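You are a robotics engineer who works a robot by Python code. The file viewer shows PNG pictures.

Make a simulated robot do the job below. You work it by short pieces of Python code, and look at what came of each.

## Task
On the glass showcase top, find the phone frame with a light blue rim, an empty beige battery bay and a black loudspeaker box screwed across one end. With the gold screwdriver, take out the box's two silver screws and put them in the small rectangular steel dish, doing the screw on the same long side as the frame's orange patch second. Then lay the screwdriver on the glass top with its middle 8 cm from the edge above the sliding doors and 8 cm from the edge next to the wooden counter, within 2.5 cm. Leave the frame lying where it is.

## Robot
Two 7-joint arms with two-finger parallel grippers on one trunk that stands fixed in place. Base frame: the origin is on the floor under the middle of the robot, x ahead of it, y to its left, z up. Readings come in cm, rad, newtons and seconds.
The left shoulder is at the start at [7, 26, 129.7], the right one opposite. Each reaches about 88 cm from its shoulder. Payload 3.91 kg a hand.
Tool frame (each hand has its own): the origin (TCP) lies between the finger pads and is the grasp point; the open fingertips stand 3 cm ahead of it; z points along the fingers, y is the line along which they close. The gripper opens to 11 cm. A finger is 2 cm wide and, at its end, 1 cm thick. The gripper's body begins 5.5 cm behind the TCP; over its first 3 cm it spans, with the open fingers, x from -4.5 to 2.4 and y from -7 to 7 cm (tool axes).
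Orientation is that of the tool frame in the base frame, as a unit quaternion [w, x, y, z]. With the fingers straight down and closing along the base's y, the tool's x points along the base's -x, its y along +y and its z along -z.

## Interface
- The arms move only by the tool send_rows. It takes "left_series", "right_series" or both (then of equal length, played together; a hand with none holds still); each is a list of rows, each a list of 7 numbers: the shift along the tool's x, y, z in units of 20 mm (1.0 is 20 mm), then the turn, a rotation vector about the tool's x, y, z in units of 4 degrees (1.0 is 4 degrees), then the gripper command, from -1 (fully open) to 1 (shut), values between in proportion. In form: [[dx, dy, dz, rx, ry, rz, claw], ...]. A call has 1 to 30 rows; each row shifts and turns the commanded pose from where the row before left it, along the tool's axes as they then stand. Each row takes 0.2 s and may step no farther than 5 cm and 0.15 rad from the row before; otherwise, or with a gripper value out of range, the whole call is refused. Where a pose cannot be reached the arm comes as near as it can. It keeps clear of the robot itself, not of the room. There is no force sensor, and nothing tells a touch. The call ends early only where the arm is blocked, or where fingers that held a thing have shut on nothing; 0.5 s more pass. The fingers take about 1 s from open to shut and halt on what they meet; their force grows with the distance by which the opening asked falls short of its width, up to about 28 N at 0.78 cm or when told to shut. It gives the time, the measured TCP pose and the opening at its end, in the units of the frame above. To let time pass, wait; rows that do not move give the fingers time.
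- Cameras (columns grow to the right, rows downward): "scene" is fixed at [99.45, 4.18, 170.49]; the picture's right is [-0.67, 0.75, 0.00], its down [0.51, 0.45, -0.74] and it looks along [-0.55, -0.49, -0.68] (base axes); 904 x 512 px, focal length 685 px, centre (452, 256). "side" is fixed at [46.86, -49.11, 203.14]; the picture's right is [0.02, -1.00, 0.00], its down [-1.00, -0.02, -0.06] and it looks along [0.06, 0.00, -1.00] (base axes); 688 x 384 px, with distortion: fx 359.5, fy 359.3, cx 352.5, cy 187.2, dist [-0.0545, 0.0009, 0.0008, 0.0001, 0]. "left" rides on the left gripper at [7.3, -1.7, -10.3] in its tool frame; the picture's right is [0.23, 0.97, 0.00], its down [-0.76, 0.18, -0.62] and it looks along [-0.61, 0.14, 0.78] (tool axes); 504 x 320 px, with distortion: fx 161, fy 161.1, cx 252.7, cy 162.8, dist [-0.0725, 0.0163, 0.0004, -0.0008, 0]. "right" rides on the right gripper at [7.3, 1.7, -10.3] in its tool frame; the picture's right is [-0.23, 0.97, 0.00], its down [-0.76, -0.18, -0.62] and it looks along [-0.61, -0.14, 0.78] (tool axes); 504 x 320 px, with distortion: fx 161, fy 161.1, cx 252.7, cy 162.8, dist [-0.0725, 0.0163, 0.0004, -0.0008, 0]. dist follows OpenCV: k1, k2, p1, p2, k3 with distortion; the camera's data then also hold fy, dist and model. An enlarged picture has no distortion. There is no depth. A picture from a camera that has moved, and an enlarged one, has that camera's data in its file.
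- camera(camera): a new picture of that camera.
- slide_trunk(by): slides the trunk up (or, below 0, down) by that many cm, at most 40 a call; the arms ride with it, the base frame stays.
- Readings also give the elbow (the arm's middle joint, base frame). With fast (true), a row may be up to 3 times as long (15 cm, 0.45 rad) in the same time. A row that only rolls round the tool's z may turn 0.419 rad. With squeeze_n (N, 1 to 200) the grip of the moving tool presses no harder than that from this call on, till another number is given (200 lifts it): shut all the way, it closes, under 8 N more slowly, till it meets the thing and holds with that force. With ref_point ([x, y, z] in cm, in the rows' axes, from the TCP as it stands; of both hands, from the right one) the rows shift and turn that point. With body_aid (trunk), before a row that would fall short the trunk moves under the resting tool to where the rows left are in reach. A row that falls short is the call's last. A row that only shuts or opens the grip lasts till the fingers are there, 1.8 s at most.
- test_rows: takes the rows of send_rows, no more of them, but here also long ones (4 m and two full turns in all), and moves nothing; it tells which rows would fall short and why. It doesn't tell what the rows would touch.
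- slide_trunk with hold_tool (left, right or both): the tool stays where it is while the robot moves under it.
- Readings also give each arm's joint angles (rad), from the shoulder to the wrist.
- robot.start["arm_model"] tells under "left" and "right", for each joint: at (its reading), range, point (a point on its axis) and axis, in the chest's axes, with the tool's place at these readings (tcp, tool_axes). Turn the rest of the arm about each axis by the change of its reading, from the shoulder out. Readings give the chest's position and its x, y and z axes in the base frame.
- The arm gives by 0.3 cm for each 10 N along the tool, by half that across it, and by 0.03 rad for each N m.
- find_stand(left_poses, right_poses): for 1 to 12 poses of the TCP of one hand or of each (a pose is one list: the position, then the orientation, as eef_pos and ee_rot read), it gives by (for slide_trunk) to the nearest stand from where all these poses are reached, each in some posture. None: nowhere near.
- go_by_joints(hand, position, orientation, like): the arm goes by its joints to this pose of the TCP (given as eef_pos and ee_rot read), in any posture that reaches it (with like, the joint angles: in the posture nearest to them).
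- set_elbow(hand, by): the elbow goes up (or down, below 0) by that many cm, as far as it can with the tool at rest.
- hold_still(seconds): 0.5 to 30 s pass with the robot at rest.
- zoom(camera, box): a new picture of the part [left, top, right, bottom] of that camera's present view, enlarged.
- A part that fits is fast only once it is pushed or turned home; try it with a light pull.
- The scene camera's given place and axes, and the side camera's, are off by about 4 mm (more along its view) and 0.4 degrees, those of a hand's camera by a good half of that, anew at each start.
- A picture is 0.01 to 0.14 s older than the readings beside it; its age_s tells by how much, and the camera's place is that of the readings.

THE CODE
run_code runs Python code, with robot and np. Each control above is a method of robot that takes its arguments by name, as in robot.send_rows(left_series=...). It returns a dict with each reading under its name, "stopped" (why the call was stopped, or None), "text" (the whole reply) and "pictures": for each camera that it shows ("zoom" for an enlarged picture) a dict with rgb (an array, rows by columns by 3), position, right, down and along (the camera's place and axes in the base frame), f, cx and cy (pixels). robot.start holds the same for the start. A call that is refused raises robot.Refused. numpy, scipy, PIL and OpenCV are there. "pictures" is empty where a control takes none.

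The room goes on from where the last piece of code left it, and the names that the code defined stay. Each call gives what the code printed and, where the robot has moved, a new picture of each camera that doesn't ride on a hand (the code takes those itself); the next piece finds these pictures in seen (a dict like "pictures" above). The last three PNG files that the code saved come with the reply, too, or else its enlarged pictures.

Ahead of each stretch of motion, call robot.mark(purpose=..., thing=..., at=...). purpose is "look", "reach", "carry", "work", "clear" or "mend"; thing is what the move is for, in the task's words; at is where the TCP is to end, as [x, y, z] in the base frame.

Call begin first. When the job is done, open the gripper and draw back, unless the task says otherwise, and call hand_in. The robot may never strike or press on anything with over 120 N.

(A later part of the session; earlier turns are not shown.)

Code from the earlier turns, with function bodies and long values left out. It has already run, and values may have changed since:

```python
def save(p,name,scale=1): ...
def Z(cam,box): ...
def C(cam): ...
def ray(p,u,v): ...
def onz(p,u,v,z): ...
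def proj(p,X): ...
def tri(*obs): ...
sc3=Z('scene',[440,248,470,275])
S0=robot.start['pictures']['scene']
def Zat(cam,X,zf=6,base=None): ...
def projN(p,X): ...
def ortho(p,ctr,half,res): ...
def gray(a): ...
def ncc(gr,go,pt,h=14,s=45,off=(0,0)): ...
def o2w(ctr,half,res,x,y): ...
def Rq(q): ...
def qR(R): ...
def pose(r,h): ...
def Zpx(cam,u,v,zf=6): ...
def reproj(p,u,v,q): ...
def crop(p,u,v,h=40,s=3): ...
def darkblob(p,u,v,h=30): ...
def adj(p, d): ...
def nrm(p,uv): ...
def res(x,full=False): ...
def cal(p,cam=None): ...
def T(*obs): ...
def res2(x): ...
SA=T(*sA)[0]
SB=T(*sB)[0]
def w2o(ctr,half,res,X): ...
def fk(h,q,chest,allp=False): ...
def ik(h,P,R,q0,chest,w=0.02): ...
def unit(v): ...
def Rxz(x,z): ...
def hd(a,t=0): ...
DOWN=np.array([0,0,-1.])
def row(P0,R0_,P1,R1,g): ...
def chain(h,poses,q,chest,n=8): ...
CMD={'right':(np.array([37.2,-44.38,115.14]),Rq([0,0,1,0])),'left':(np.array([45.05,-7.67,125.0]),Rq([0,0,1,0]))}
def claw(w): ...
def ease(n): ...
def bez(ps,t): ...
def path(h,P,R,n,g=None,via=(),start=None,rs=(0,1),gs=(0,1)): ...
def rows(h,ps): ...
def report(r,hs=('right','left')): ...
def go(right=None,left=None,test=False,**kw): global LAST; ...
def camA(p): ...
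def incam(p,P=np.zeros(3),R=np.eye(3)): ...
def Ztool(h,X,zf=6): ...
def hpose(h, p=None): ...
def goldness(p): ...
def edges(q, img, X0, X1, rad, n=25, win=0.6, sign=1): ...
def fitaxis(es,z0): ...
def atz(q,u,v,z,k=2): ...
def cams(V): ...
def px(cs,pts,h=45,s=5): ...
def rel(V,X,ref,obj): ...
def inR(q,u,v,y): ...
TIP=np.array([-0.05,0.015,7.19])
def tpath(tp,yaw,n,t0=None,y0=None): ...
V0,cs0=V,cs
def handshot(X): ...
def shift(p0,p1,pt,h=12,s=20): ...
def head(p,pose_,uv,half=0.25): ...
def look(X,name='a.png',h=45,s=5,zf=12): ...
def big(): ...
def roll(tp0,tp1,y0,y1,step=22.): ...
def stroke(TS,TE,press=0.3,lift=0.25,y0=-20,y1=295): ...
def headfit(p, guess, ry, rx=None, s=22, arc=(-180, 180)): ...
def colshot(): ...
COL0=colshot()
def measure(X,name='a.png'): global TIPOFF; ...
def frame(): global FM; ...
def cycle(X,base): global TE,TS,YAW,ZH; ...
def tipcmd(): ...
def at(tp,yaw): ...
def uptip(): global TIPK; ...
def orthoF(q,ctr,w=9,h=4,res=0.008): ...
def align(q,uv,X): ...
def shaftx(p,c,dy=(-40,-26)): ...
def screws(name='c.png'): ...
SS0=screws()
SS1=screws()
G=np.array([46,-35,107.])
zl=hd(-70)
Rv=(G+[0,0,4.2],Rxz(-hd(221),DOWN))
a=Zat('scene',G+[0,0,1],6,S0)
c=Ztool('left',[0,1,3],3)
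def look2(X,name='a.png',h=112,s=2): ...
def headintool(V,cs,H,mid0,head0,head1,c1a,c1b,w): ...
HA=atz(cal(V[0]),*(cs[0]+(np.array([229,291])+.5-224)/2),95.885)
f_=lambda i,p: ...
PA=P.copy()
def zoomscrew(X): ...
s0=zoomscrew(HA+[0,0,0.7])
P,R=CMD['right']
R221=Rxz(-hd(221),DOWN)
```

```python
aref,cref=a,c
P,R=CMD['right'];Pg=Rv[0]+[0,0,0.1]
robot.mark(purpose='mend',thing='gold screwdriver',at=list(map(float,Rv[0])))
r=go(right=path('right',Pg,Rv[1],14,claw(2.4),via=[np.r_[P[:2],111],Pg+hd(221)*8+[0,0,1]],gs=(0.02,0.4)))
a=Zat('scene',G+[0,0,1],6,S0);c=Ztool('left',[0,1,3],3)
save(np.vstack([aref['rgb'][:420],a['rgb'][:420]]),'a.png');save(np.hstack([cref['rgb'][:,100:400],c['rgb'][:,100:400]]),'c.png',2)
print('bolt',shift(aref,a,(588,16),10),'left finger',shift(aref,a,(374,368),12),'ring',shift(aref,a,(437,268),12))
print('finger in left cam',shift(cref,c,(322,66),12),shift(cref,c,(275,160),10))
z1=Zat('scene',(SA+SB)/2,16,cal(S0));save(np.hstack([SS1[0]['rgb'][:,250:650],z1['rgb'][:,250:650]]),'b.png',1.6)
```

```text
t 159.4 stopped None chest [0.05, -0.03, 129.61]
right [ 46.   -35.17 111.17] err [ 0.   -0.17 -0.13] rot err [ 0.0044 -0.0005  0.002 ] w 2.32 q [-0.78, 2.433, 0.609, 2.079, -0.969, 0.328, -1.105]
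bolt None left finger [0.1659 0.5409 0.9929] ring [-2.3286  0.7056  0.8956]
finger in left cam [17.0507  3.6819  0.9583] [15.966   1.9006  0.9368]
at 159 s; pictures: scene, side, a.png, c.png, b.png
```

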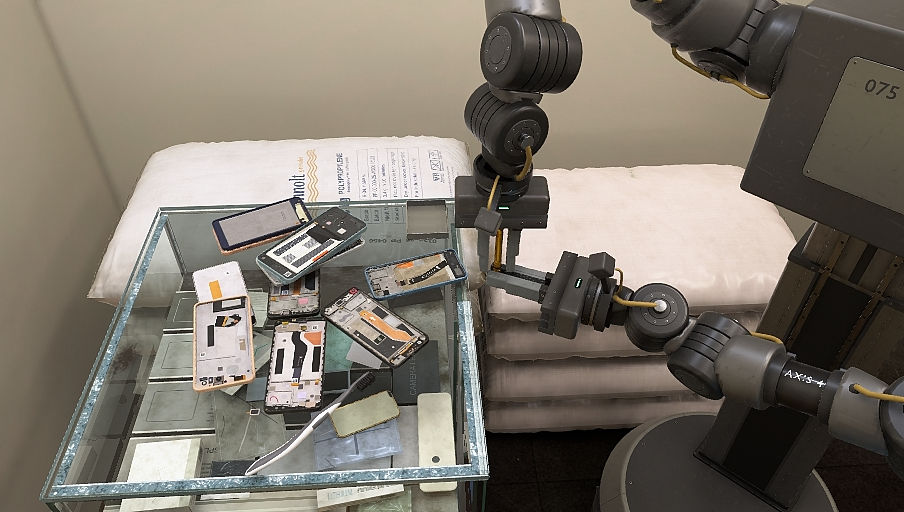

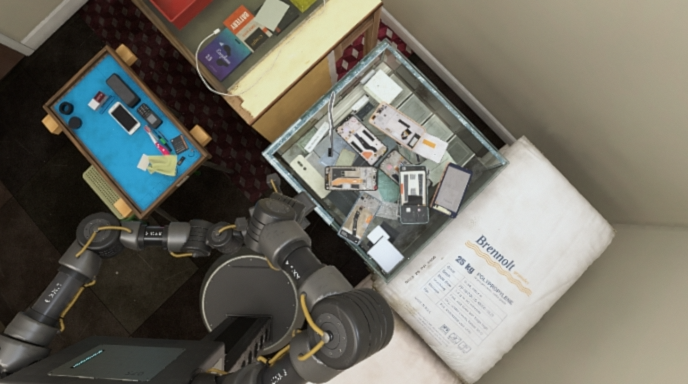

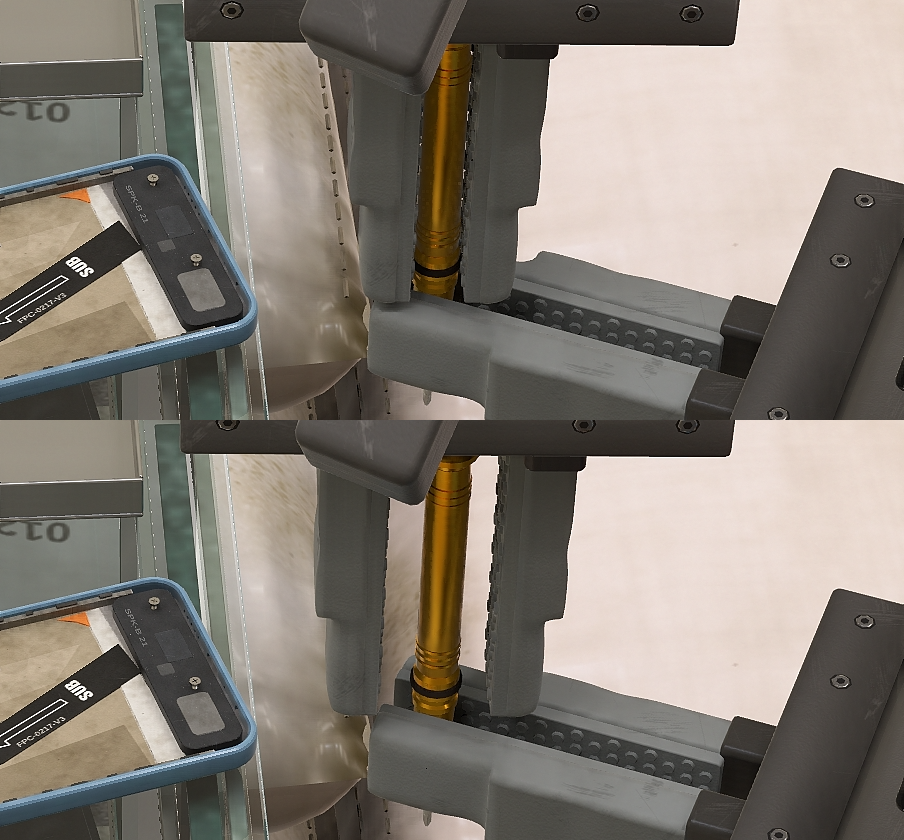

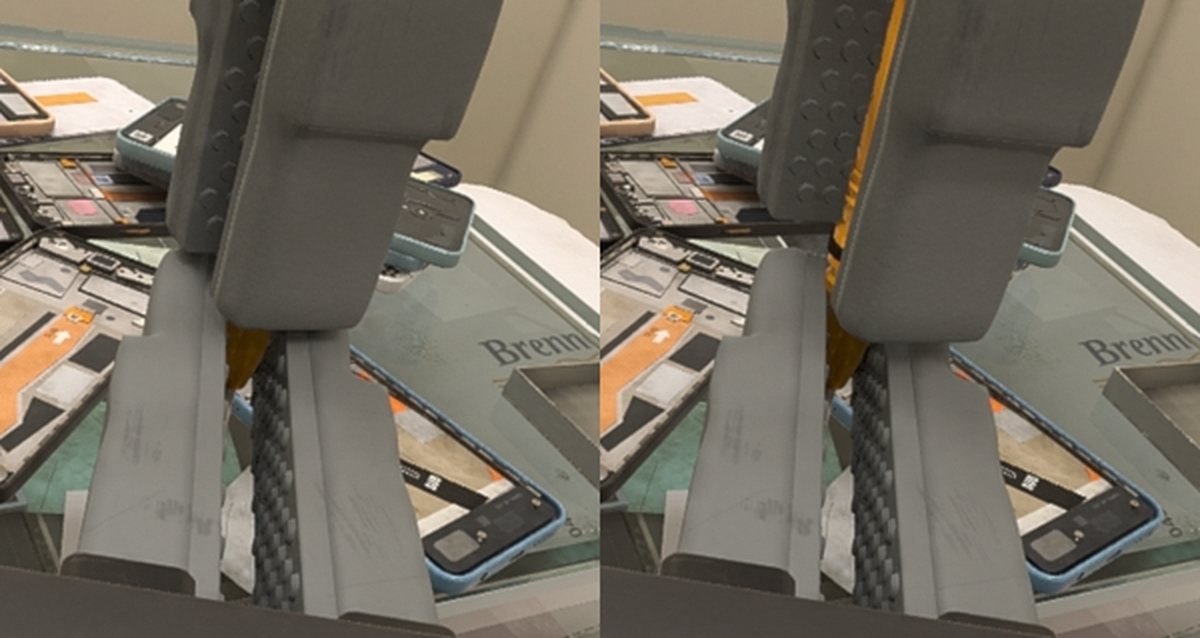

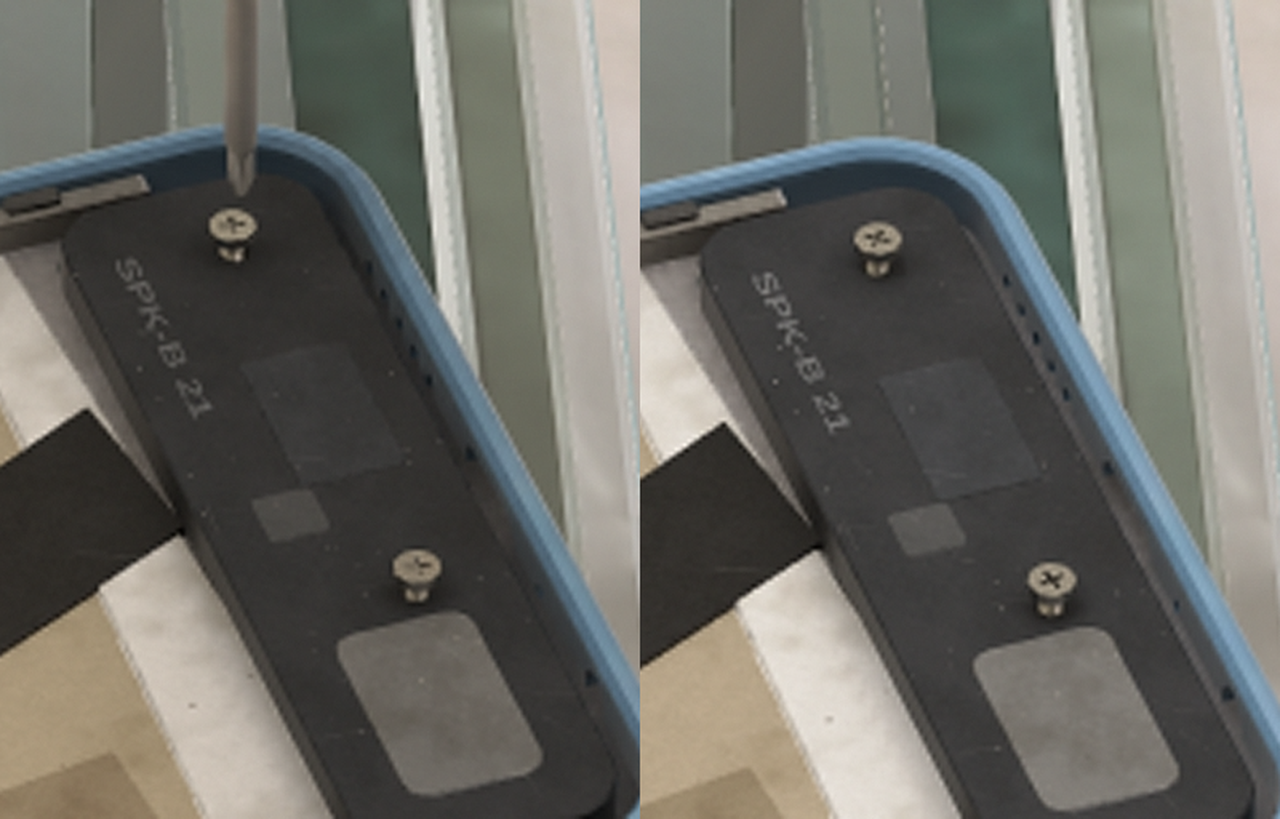

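```python
PLm,RLm=hpose('left');cl=incam(c,PLm,RLm);ca=cal(a)
old=[tri((ca,464,303),(cl,206.5,149)),tri((ca,411,302),(cl,194,126.5))];new=[tri((ca,489,296),(cl,216,154)),tri((ca,380,296),(cl,189,109.5))]
print(old,new);R=CMD['right'][1]
dv=R.T@((old[0][0]+old[1][0])-(new[0][0]+new[1][0]))/2;print('to old grip',dv)
p=colshot();save(np.hstack([COL0['rgb'][100:,150:350],p['rgb'][100:,150:350]]),'a.png',3);print(shift(COL0,p,(247,225),28,30))
```

```text
[(array([ 46.2759, -33.9708, 108.1279]), [0.025, 0.025]), (array([ 47.0445, -34.8378, 108.1751]), [0.042, 0.042])] [(array([ 45.8877, -33.5961, 108.3018]), [0.024, 0.024]), (array([ 47.483 , -35.3611, 108.3598]), [0.06, 0.06])]
to old grip [ 0.0297 -0.0726  0.1793]
[-5.9055 -7.9608  0.871 ]
at 159 s; pictures: a.png
```

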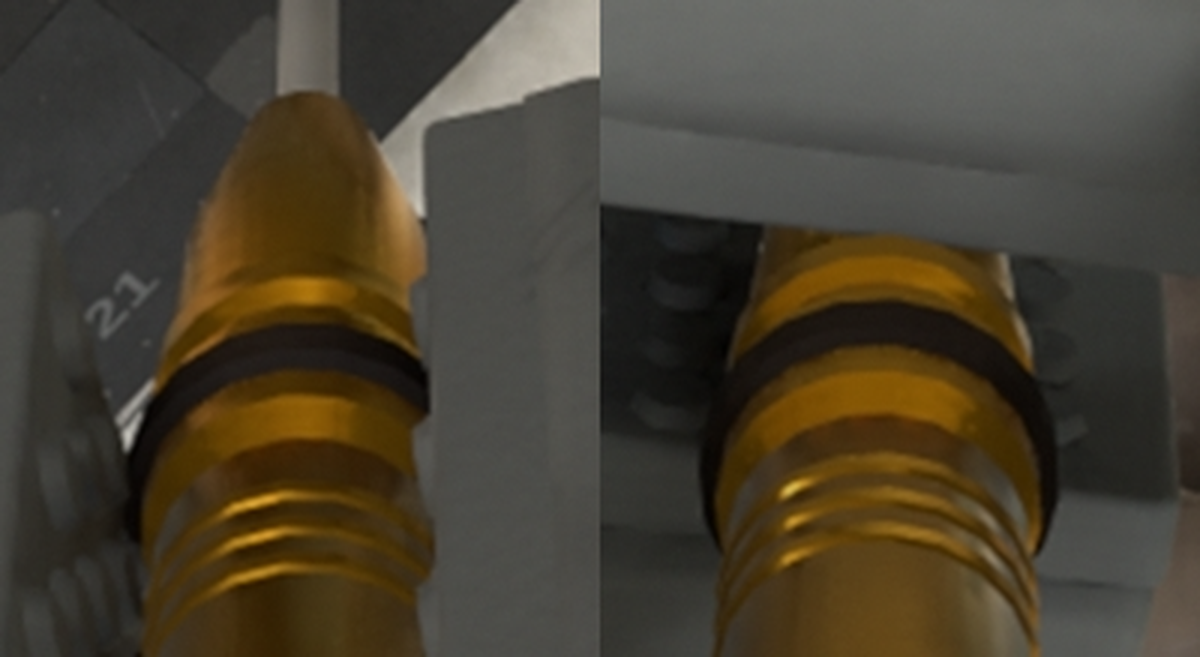

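```python
P,R=CMD['right'];Pn=P+R@[0.0,-0.05,0.17]
r=go(right=[(Pn,R,claw(1.8)),(Pn,R,claw(1.8)),(Pn,R,1.)],squeeze_n=200)
assert 1.0<r['right_grip_width']<1.15
PGRIP=Pn.copy();LGRIP=CMD['left']
q1=cal(z1);HA=atz(q1,(1051-640)/1.6+250,581/1.6,95.885);HB=atz(q1,(878-640)/1.6+250,240/1.6,95.885);print(HA,HB)
TIPK=TIP.copy();up=HA+[-0.08,-0.04,0.45];Pw,Rw,_=at(up,105)
robot.mark(purpose='mend',thing='first silver screw',at=list(map(float,Pw)))
g=claw(3.);Lw=(CMD['left'][0]-zl*3,CMD['left'][1])
pl=[(*CMD['left'],g)]+path('left',*Lw,8,claw(7.5),start=(*CMD['left'],g))
pr=[(*CMD['right'],1.)]*2+path('right',Pw,Rw,22,via=[CMD['right'][0]+zl*6,Pw+[0,0,5]])
r=go(right=pr,left=pl);YAW=105
V,cs=look(HA+[0,0,0.15])
```

```text
t 160.4 stopped None chest [0.04, -0.04, 129.61]
right [ 46.   -35.18 111.14] err [ 0.0328 -0.2177  0.01  ] rot err [ 0.0044 -0.0005  0.0038] w 1.05 q [-0.784, 2.433, 0.609, 2.08, -0.965, 0.325, -1.103]
[ 39.473  -47.6511  95.885 ] [ 37.8574 -50.5301  95.885 ]
t 166.0 stopped None chest [-0.03, 0.03, 129.67]
right [ 39.34 -47.73 103.46] err [-0.0805  0.0055 -0.065 ] rot err [-0.0024 -0.0032  0.002 ] w 1.05 q [-0.796, 2.011, 0.494, 2.091, -1.119, 0.091, 0.548]
left [ 44.08 -30.39 106.81] err [-0.1053  0.0433 -0.0433] rot err [0.002  0.0003 0.0006] w 7.59 q [1.103, -0.15, -1.873, 1.503, 0.461, -0.4, -2.059]
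at 166 s; pictures: scene, side, a.png
```

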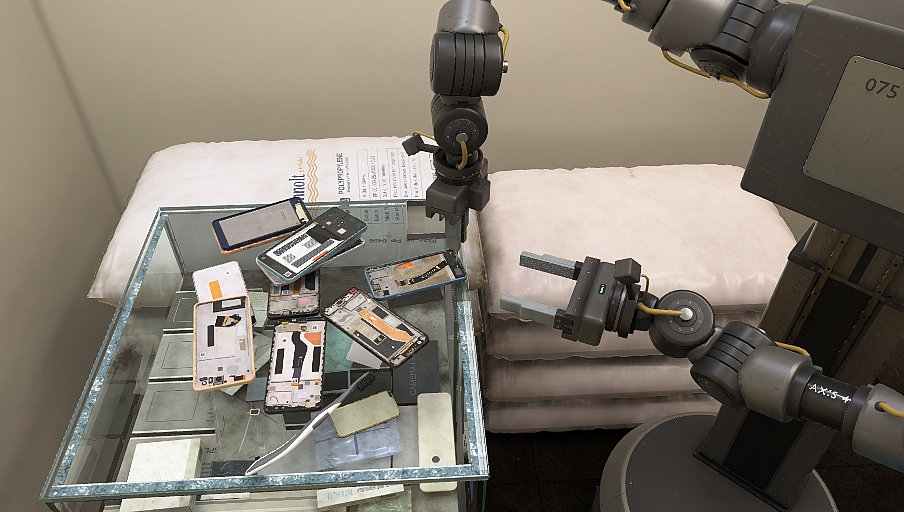

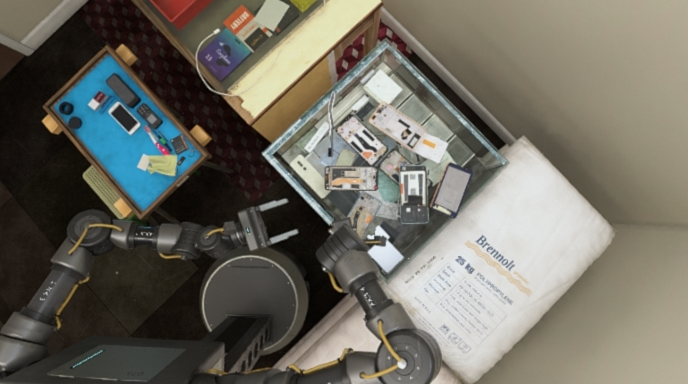

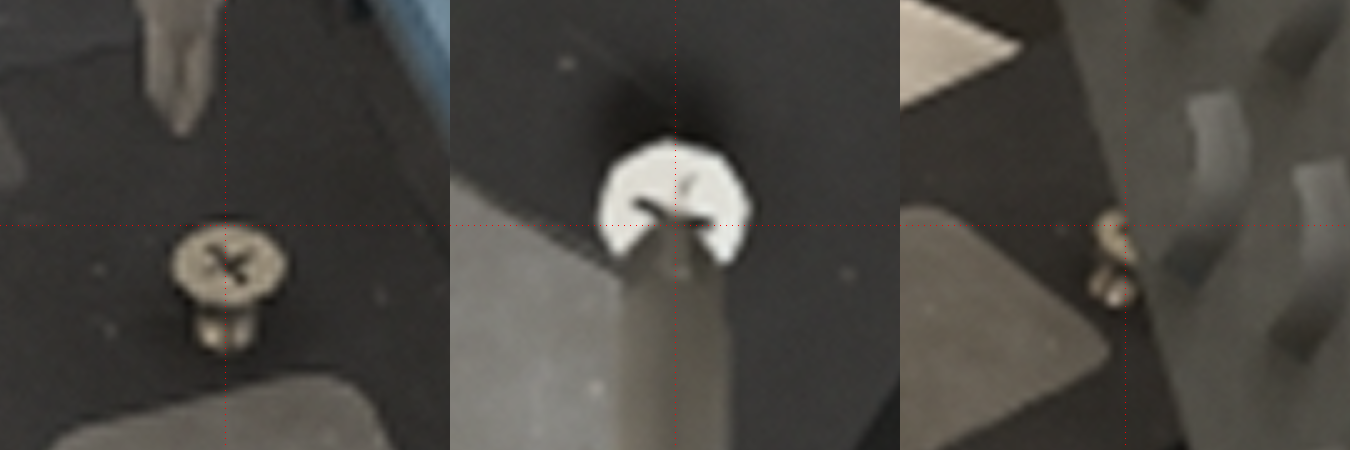

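```python
ref=px(cs,[(229,264),(674,213)])+[None];ob=px(cs,[(181,133),(675,222)])+[None]
dd,f=rel(V,HA,ref,ob);print(dd,f);TS=tipcmd()-dd;print(TS)
assert np.linalg.norm(dd[:2])<0.25 and 0.2<dd[2]<0.5
go(right=tpath(TS+[0,0,0.2],105,2))
V,cs=look(HA+[0,0,0.15]);ZH=TS[2]
d,m=measure(HA,'b.png')
```

```text
[ 0.005  -0.1536  0.387 ] [ 0.8434 -0.2942 -0.5186 -0.4061]
[ 39.388  -47.5375  95.948 ]
t 166.6 stopped None chest [-0.03, 0.03, 129.67]
right [ 39.44 -47.67 103.37] err [ 0.0246 -0.0881  0.032 ] rot err [-0.0024 -0.0032  0.002 ] w 1.05 q [-0.801, 2.014, 0.494, 2.091, -1.114, 0.089, 0.552]
collet shift [1.05  2.611] 0.976
head [228.5 249. ] [668. 171.] shaft 230.5 score 69 76 tip-head [-0.0058 -0.0004  0.2012]
at 167 s; pictures: scene, side, a.png, b.png
```

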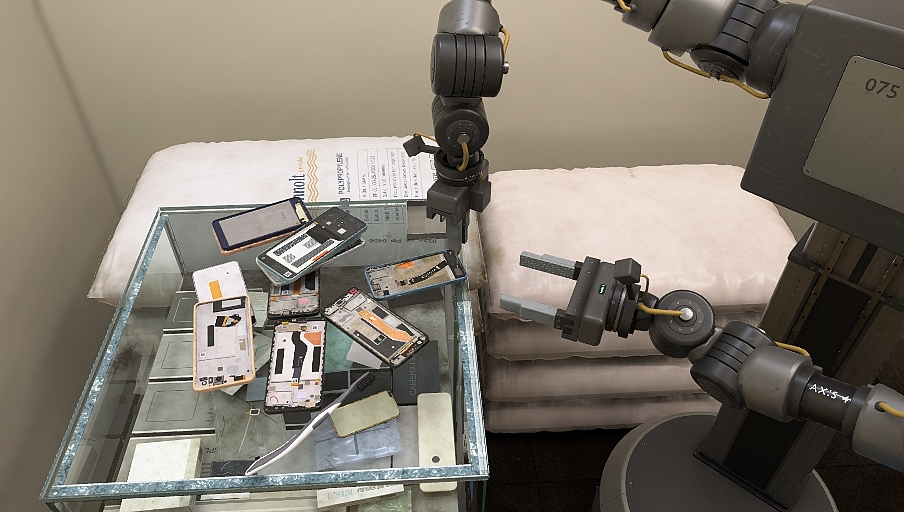

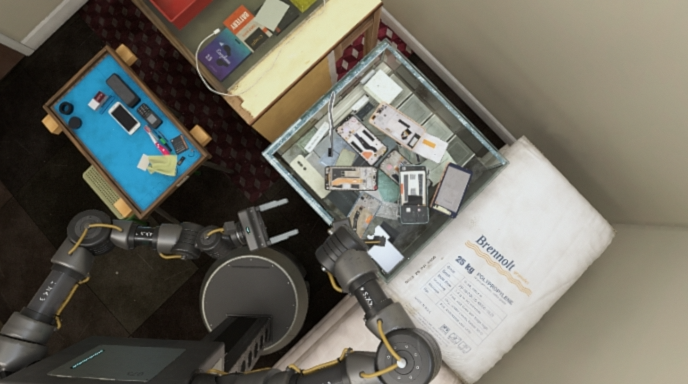

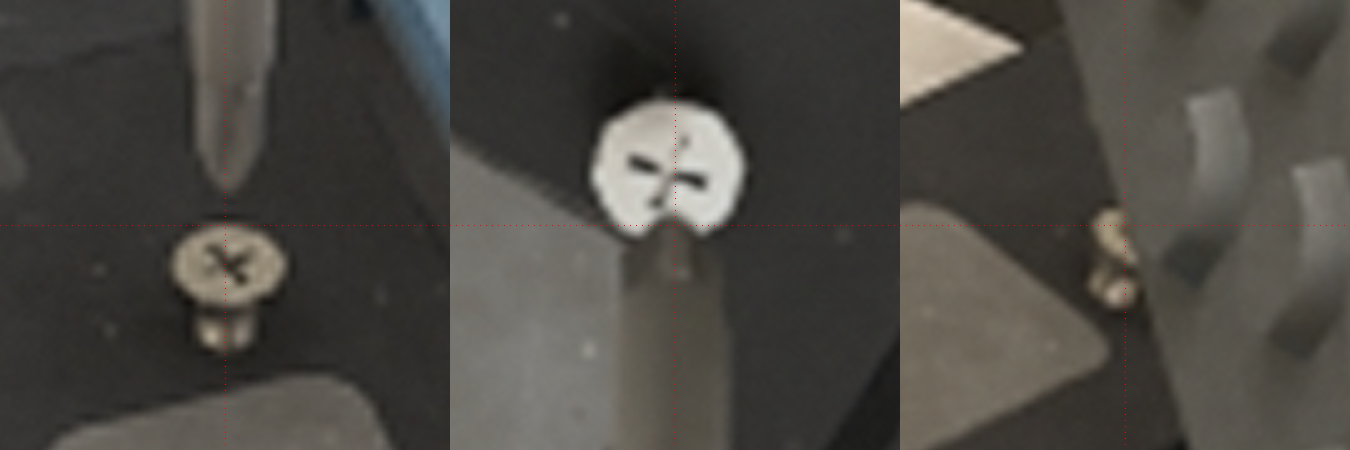

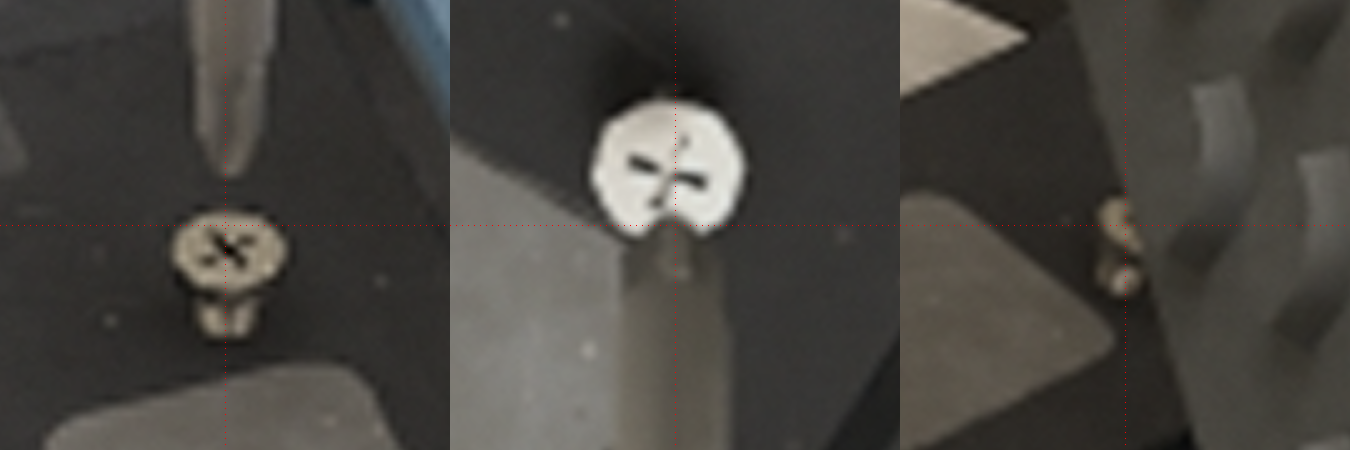

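```python
TS=tipcmd()-d;o=np.array([-0.02,-0.02,0]);a_=TS+o+[0,0,0.08];b_=TS+o-[0,0,0.3];c_=b_+[0,-0.04,0];e_=c_+[0.02,0.02,0.55]
ps=[at(a_,105),at((a_+b_)/2,105),at(b_,105)]+roll(b_,c_,105,275,21)+tpath(e_,295,3,c_,275)
go(right=ps);YAW=295
d,m=measure(HA,'a.png');frame()
z1=Zat('scene',(SA+SB)/2,16,cal(S0));save(z1['rgb'][:,250:650],'b.png',1.6)
```

```text
Traceback (most recent call last):
  File "code75", line 4, in <module>
    go(right=ps);YAW=295
    ~~^^^^^^^^^^
  File "code15", line 29, in go
    r=robot.send_rows(**a,**kw)
Refused: row 15 steps farther than a row can; nothing moved
at 167 s; pictures: scene, side
```

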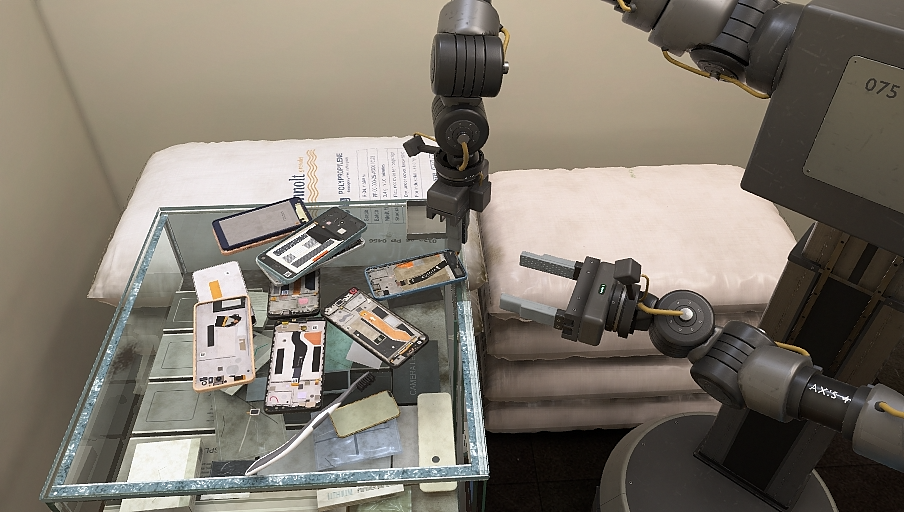

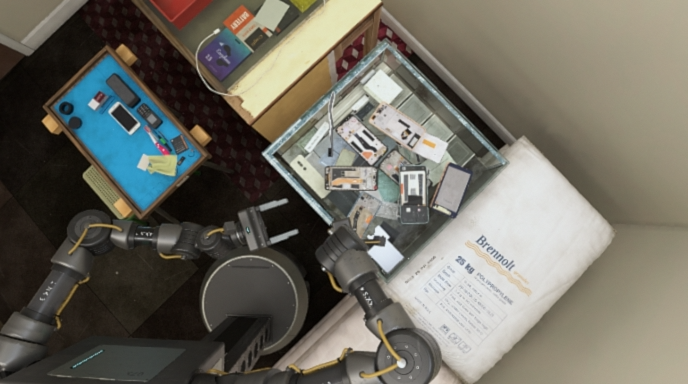

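```python
ps=[at(a_,105),at((a_+b_)/2,105),at(b_,105)]+roll(b_,c_,105,273,21)+[at(c_+(e_-c_)*s,273+22*s) for s in (.35,.7,1)]
go(right=ps);YAW=295
d,m=measure(HA,'a.png');frame()
z1=Zat('scene',(SA+SB)/2,16,cal(S0));save(z1['rgb'][:,250:650],'b.png',1.6)
```

```text
t 170.0 stopped None chest [0.05, 0.04, 129.69]
right [ 39.31 -47.8  103.28] err [-0.0491 -0.2618 -0.1068] rot err [0.     0.     0.0056] w 1.04 q [-0.724, 2.093, 0.325, 2.096, -0.981, 0.113, -2.752]
collet shift [-0.5589 -2.7674] 0.998
head [249. 242.] [685.5 164. ] shaft 281.0 score 70 52 tip-head [-0.0634  0.0541  0.2124]
frame moved [array([0.0921, 0.135 , 0.    ]), array([0.1687, 0.3082, 0.    ])]
at 170 s; pictures: scene, side, a.png, b.png
```

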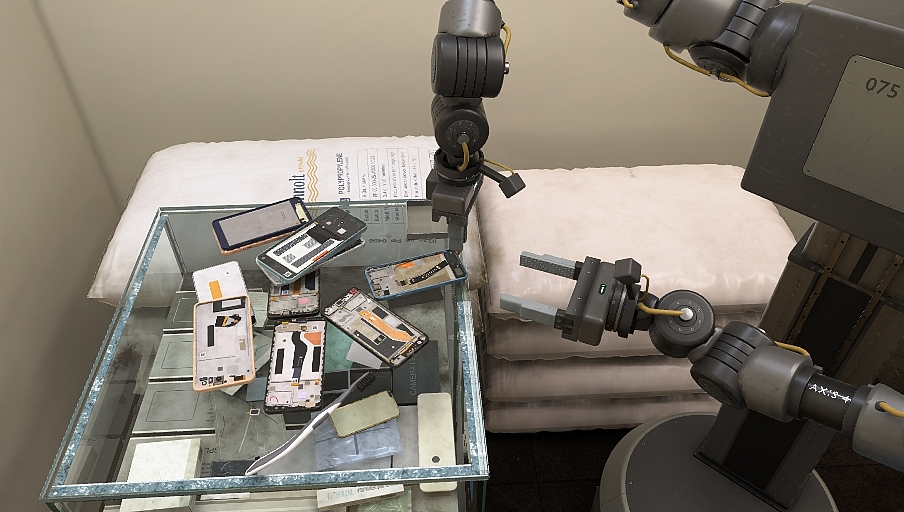

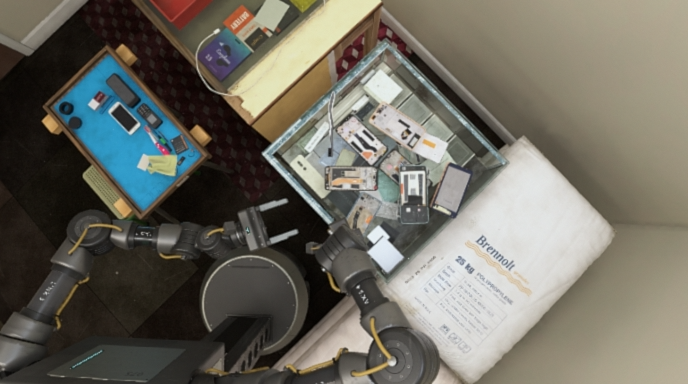

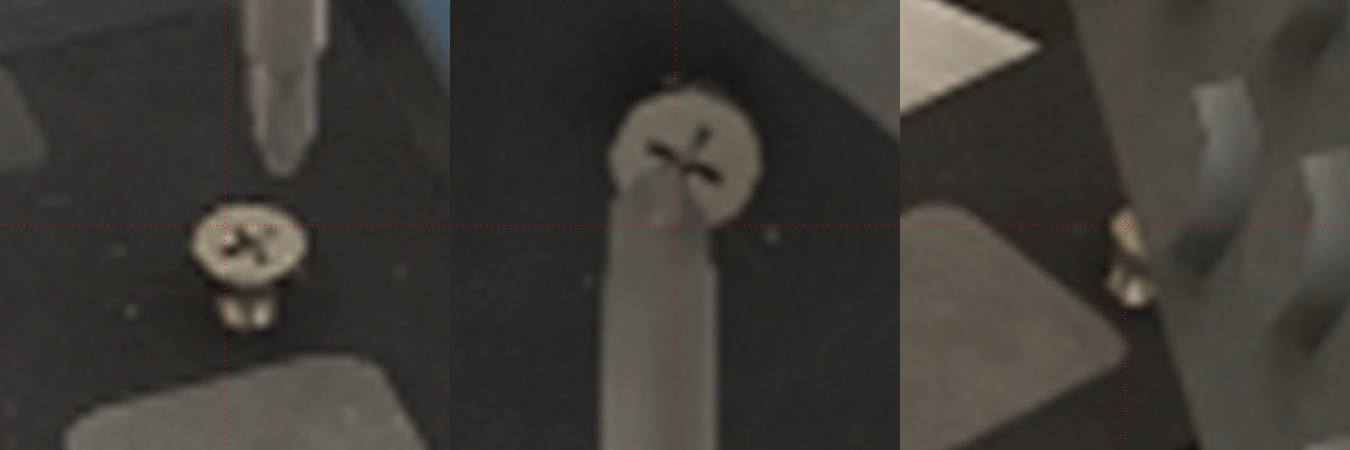

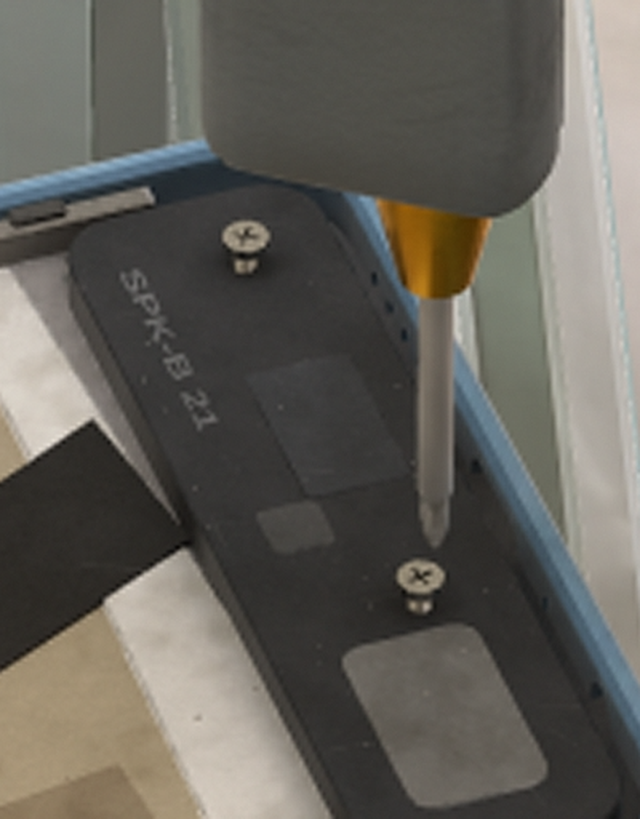

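```python
Vb,csb=V,cs
V,cs=look(HA+[0,0,0.15])
def relpos(p):
    # head against the grille, in the scene camera, in cm across and up the picture
    q=cal(p);ctr=np.array([39.9,-47.2,95.68]);im,_=ortho(q,ctr,1.5,0.005);g=gray(im)
    m=ncc(GREF,g,(255,265),150,90);Gp=o2w(ctr,1.5,0.005,m[0],m[1]);k=p['f']/8207
    h,_=headfit(p,proj(q,Gp+[-0.68,-0.78,0.2]),8.2*k,11.6*k,s=8*k,arc=(-110,110))
    return (h-proj(q,Gp))/k*5
GREF=gray(ortho(cal(SS1[0]),np.array([39.9,-47.2,95.68]),1.5,0.005)[0])
for nm,p in (('start',sc3),('hover0',V0[0]),('SS0',SS0[0]),('SS1',SS1[0]),('before',Vb[0]),('now',V[0]),('now z1',z1)): print(nm,relpos(p))
def headim(p,pose_,uv): return head(p,pose_,uv)
hb,_=headfit(Vb[1],csb[1]+[0,-8],14.6,15.3,arc=(-115,115));hn,_=headfit(V[1],cs[1]+[0,-8],14.6,15.3,arc=(-115,115))
save(np.hstack([head(Vb[1],at(HA+[0,0,.2],105),hb),head(V[1],at(HA+[0,0,.2],295),hn)]),'b.png')
```

```text
start [ -25.9753 -286.421 ]
hover0 [ -25.8785 -286.4638]
SS0 [ -27.092  -320.6477]
SS1 [ -26.8359 -322.3654]
before [ -30.9154 -328.3466]
now [ -31.0253 -328.2516]
now z1 [ -30.31   -326.1153]
at 170 s; pictures: a.png, b.png
```

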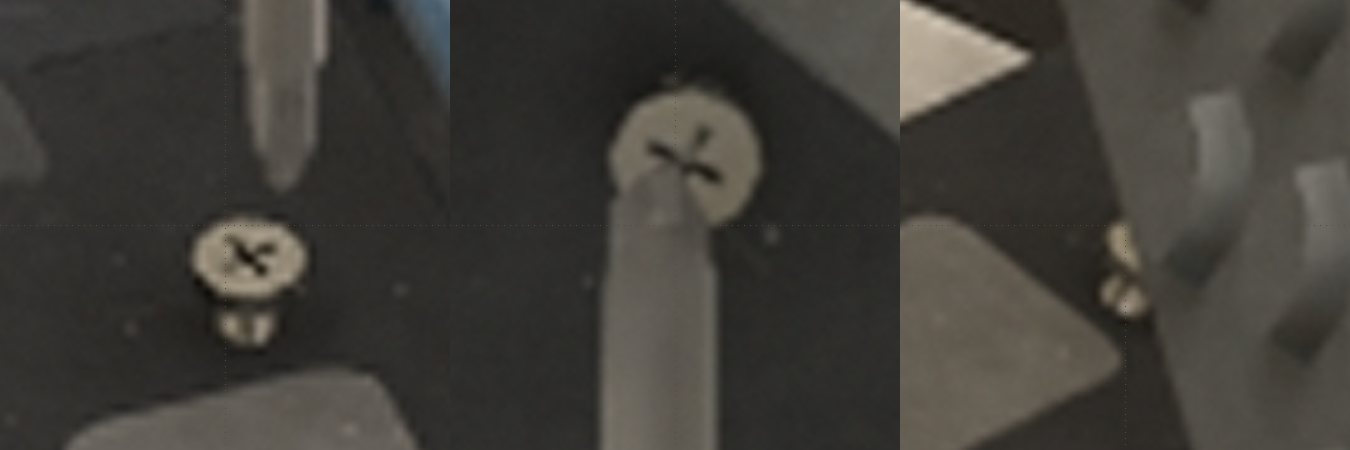

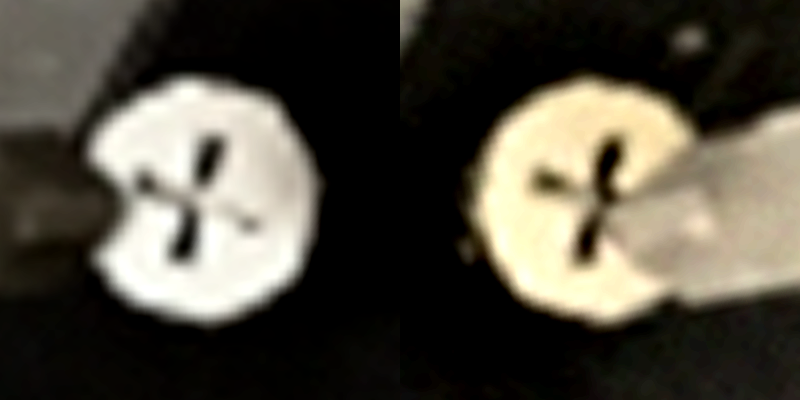

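```python
Hc=tipcmd()-d;sr=np.array([-0.6662,0.7458,0])
ps=[at(Hc+sr*0.3+[0,0,0.12],295),at(Hc+sr*0.36+[0,0,-0.1],295),at(Hc+sr*0.27+[0,0,-0.11],295),at(Hc+sr*0.16+[0,0,-0.11],295)]
go(right=ps)
V,cs=look(HA+[0,0,0.15]);print(relpos(V[0]));frame()
```

```text
t 171.1 stopped None chest [0.05, 0.03, 129.69]
right [ 39.33 -47.59 102.97] err [ 0.0141 -0.117  -0.0944] rot err [0.     0.     0.0028] w 1.04 q [-0.737, 2.094, 0.326, 2.096, -0.974, 0.106, -2.747]
[ -33.0259 -327.7536]
frame moved [array([0.0922, 0.1349, 0.    ]), array([0.1687, 0.3083, 0.    ])]
at 171 s; pictures: scene, side, a.png
```

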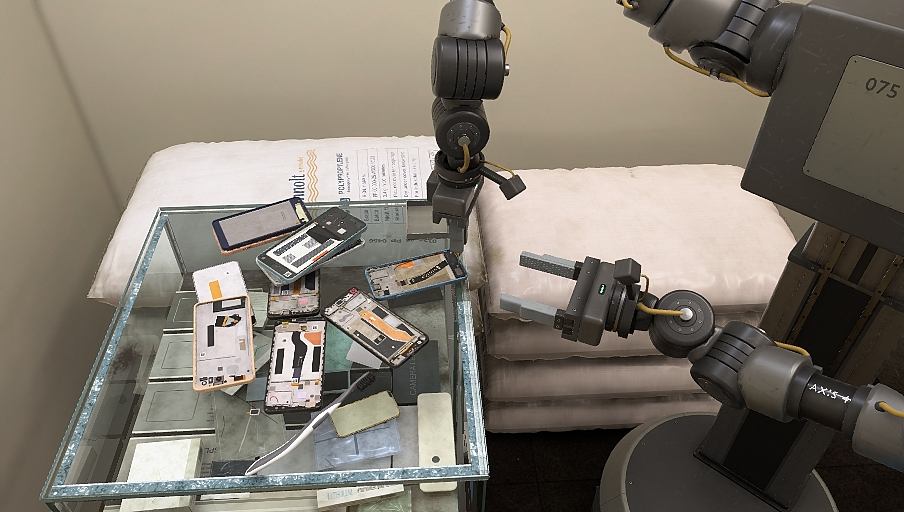

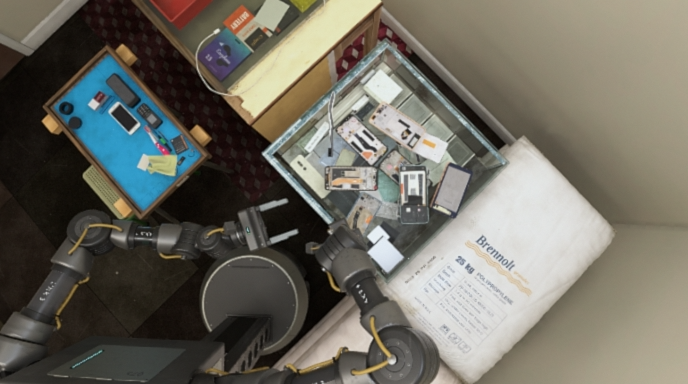

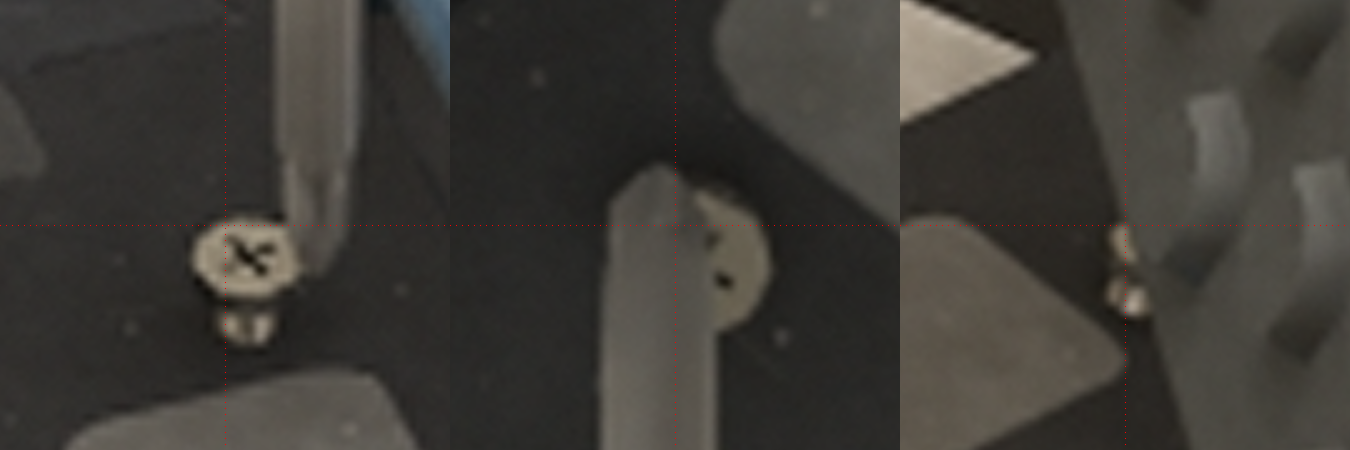

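```python
go(right=[at(Hc+sr*0.14+[0,0,-0.16],295),at(Hc+sr*0.06+[0,0,-0.16],295)])
V,cs=look(HA+[0,0,0.15]);print(relpos(V[0]));frame()
```

```text
t 171.7 stopped None chest [0.04, 0.04, 129.69]
right [ 39.27 -47.71 102.98] err [-0.1125 -0.1625 -0.0344] rot err [0.0028 0.0006 0.0012] w 1.04 q [-0.738, 2.094, 0.325, 2.091, -0.972, 0.108, -2.752]
[ -35.3427 -326.274 ]
frame moved [array([0.1552, 0.0766, 0.    ]), array([0.2349, 0.2568, 0.    ])]
at 172 s; pictures: scene, side, a.png
```

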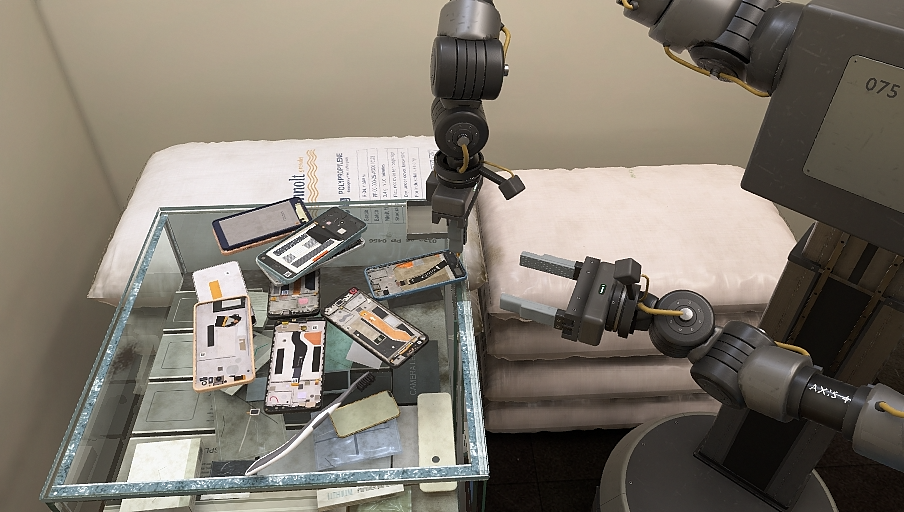

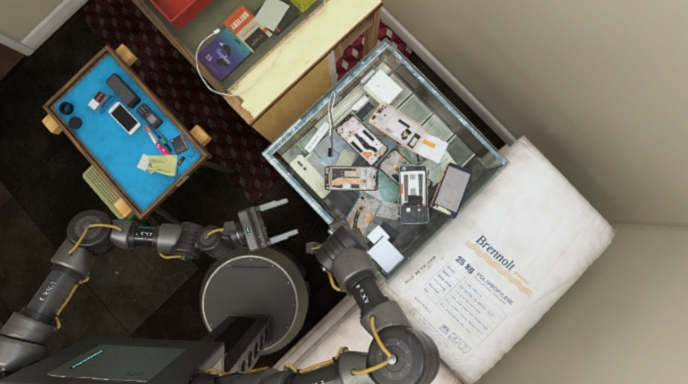

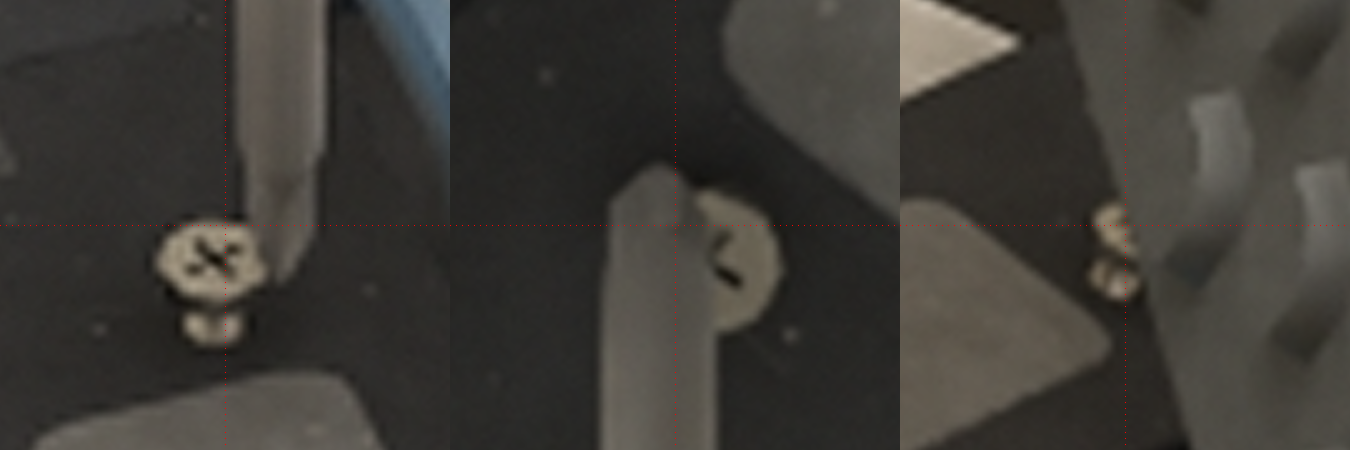

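```python
go(right=[at(Hc+sr*0.14+[0,0,-0.05],295),at(Hc+sr*0.1+[0,0,0.25],295)])
V,cs=look(HA+[0,0,0.15]);print(relpos(V[0]));frame()
for k in range(3): print(relpos(Zat('scene',HA+[0.013*k,0.017*k,0.15],12,cal(S0))))
```

```text
t 172.4 stopped None chest [0.03, 0.04, 129.69]
right [ 39.31 -47.62 103.47] err [-0.0459 -0.1023  0.0456] rot err [ 0.0017 -0.0011  0.0028] w 1.04 q [-0.726, 2.096, 0.326, 2.094, -0.979, 0.115, -2.749]
[ -30.7457 -327.7729]
frame moved [array([0.1857, 0.0456, 0.    ]), array([0.2672, 0.2276, 0.    ])]
[ -30.7456 -327.7729]
[ -31.2459 -327.7727]
[ -31.8105 -327.8071]
at 172 s; pictures: scene, side, a.png
```

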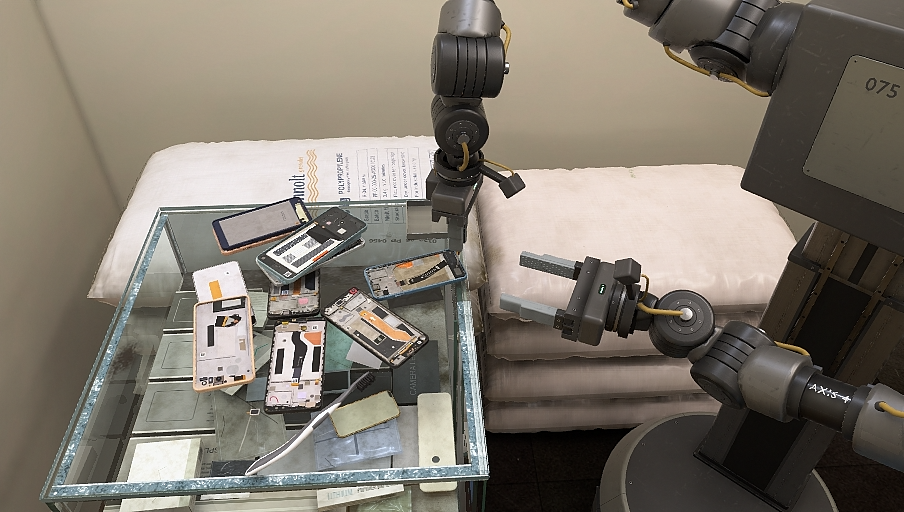

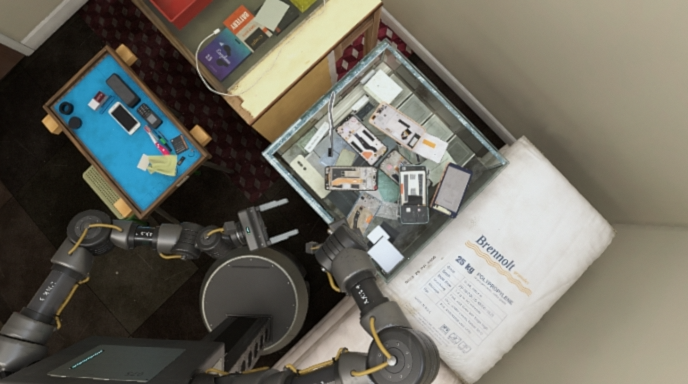

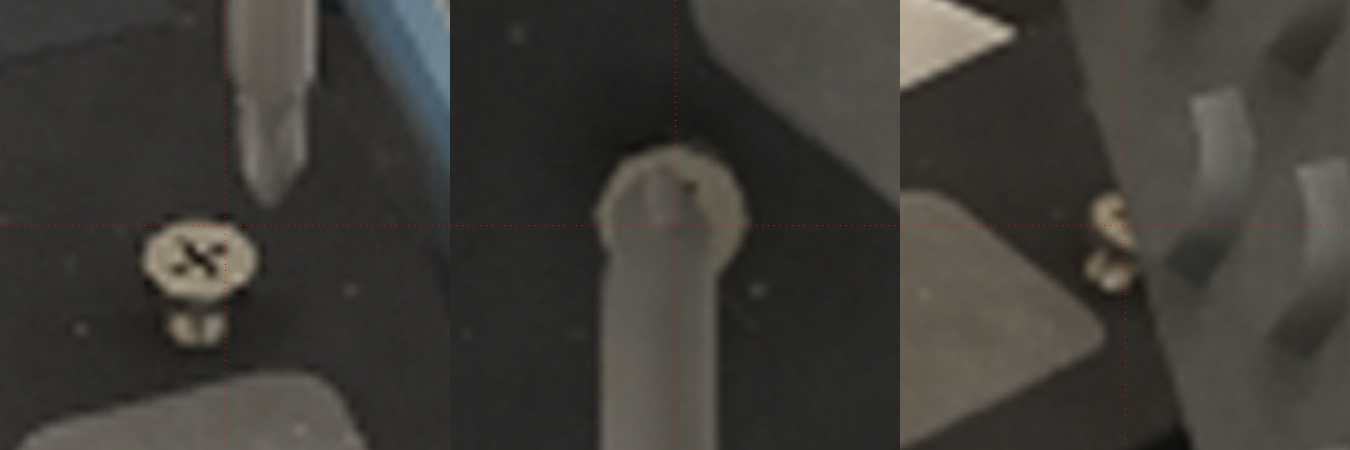

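```python
d,m=measure(HA,'a.png');uptip();Hc=tipcmd()-d;print(Hc)
go(right=roll(tipcmd(),np.r_[Hc[:2],96.17],295,-20));YAW=-20
d,m=measure(HA,'a.png');TS=tipcmd()-d;print(TS)
if np.linalg.norm(d[:2])<0.2 and 0.05<d[2]<0.4:
    a_=TS+o+[0,0,0.08];b_=TS+o-[0,0,0.35]
    go(right=[at(a_,-20),at((a_+b_)/2,-20),at(b_,-20)]+roll(b_,b_,-20,25));YAW=25
    d,m=measure(HA,'b.png');print(relpos(Zat('scene',HA+[0,0,0.15],12,cal(S0))));frame()
```

```text
collet shift [-0.6324 -2.9332] 0.997
head [200.  244.5] [672. 221.] shaft 259.5 score 71 53 tip-head [-0.0582  0.1559  0.1596]
TIPK [0.056  0.0086 7.19  ]
[ 39.3981 -47.6192  96.0749]
t 176.1 stopped None chest [-0.02, -0.12, 129.61]
right [ 39.32 -47.72 103.39] err [-0.1278 -0.0736  0.03  ] rot err [-0.0039  0.0007  0.0053] w 1.04 q [-0.826, 1.997, 0.552, 2.086, -1.159, 0.094, 2.728]
collet shift [-0.7305 -3.5618] 0.983
head [200.  244.5] [684.5 148.5] shaft 225.5 score 72 73 tip-head [-0.0948  0.0027  0.2972]
[ 39.4929 -47.6219  95.8728]
t 178.1 stopped None chest [-0.06, 0.16, 129.62]
right [ 39.55 -47.59 103.03] err [0.0227 0.036  0.3172] rot err [-0.0039 -0.0009 -0.0031] w 1.04 q [-0.833, 2.009, 0.527, 2.079, -1.127, 0.086, 1.946]
collet shift [-1.4282 -5.1732] 0.97
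head [198.5 250.5] [657.5 156. ] shaft 193.0 score 67 61 tip-head [ 0.0182 -0.0031 -0.0139]
[ -32.7527 -322.7981]
frame moved [array([0.1897, 0.0477, 0.    ]), array([0.2701, 0.2302, 0.    ])]
at 178 s; pictures: scene, side, a.png, b.png
```

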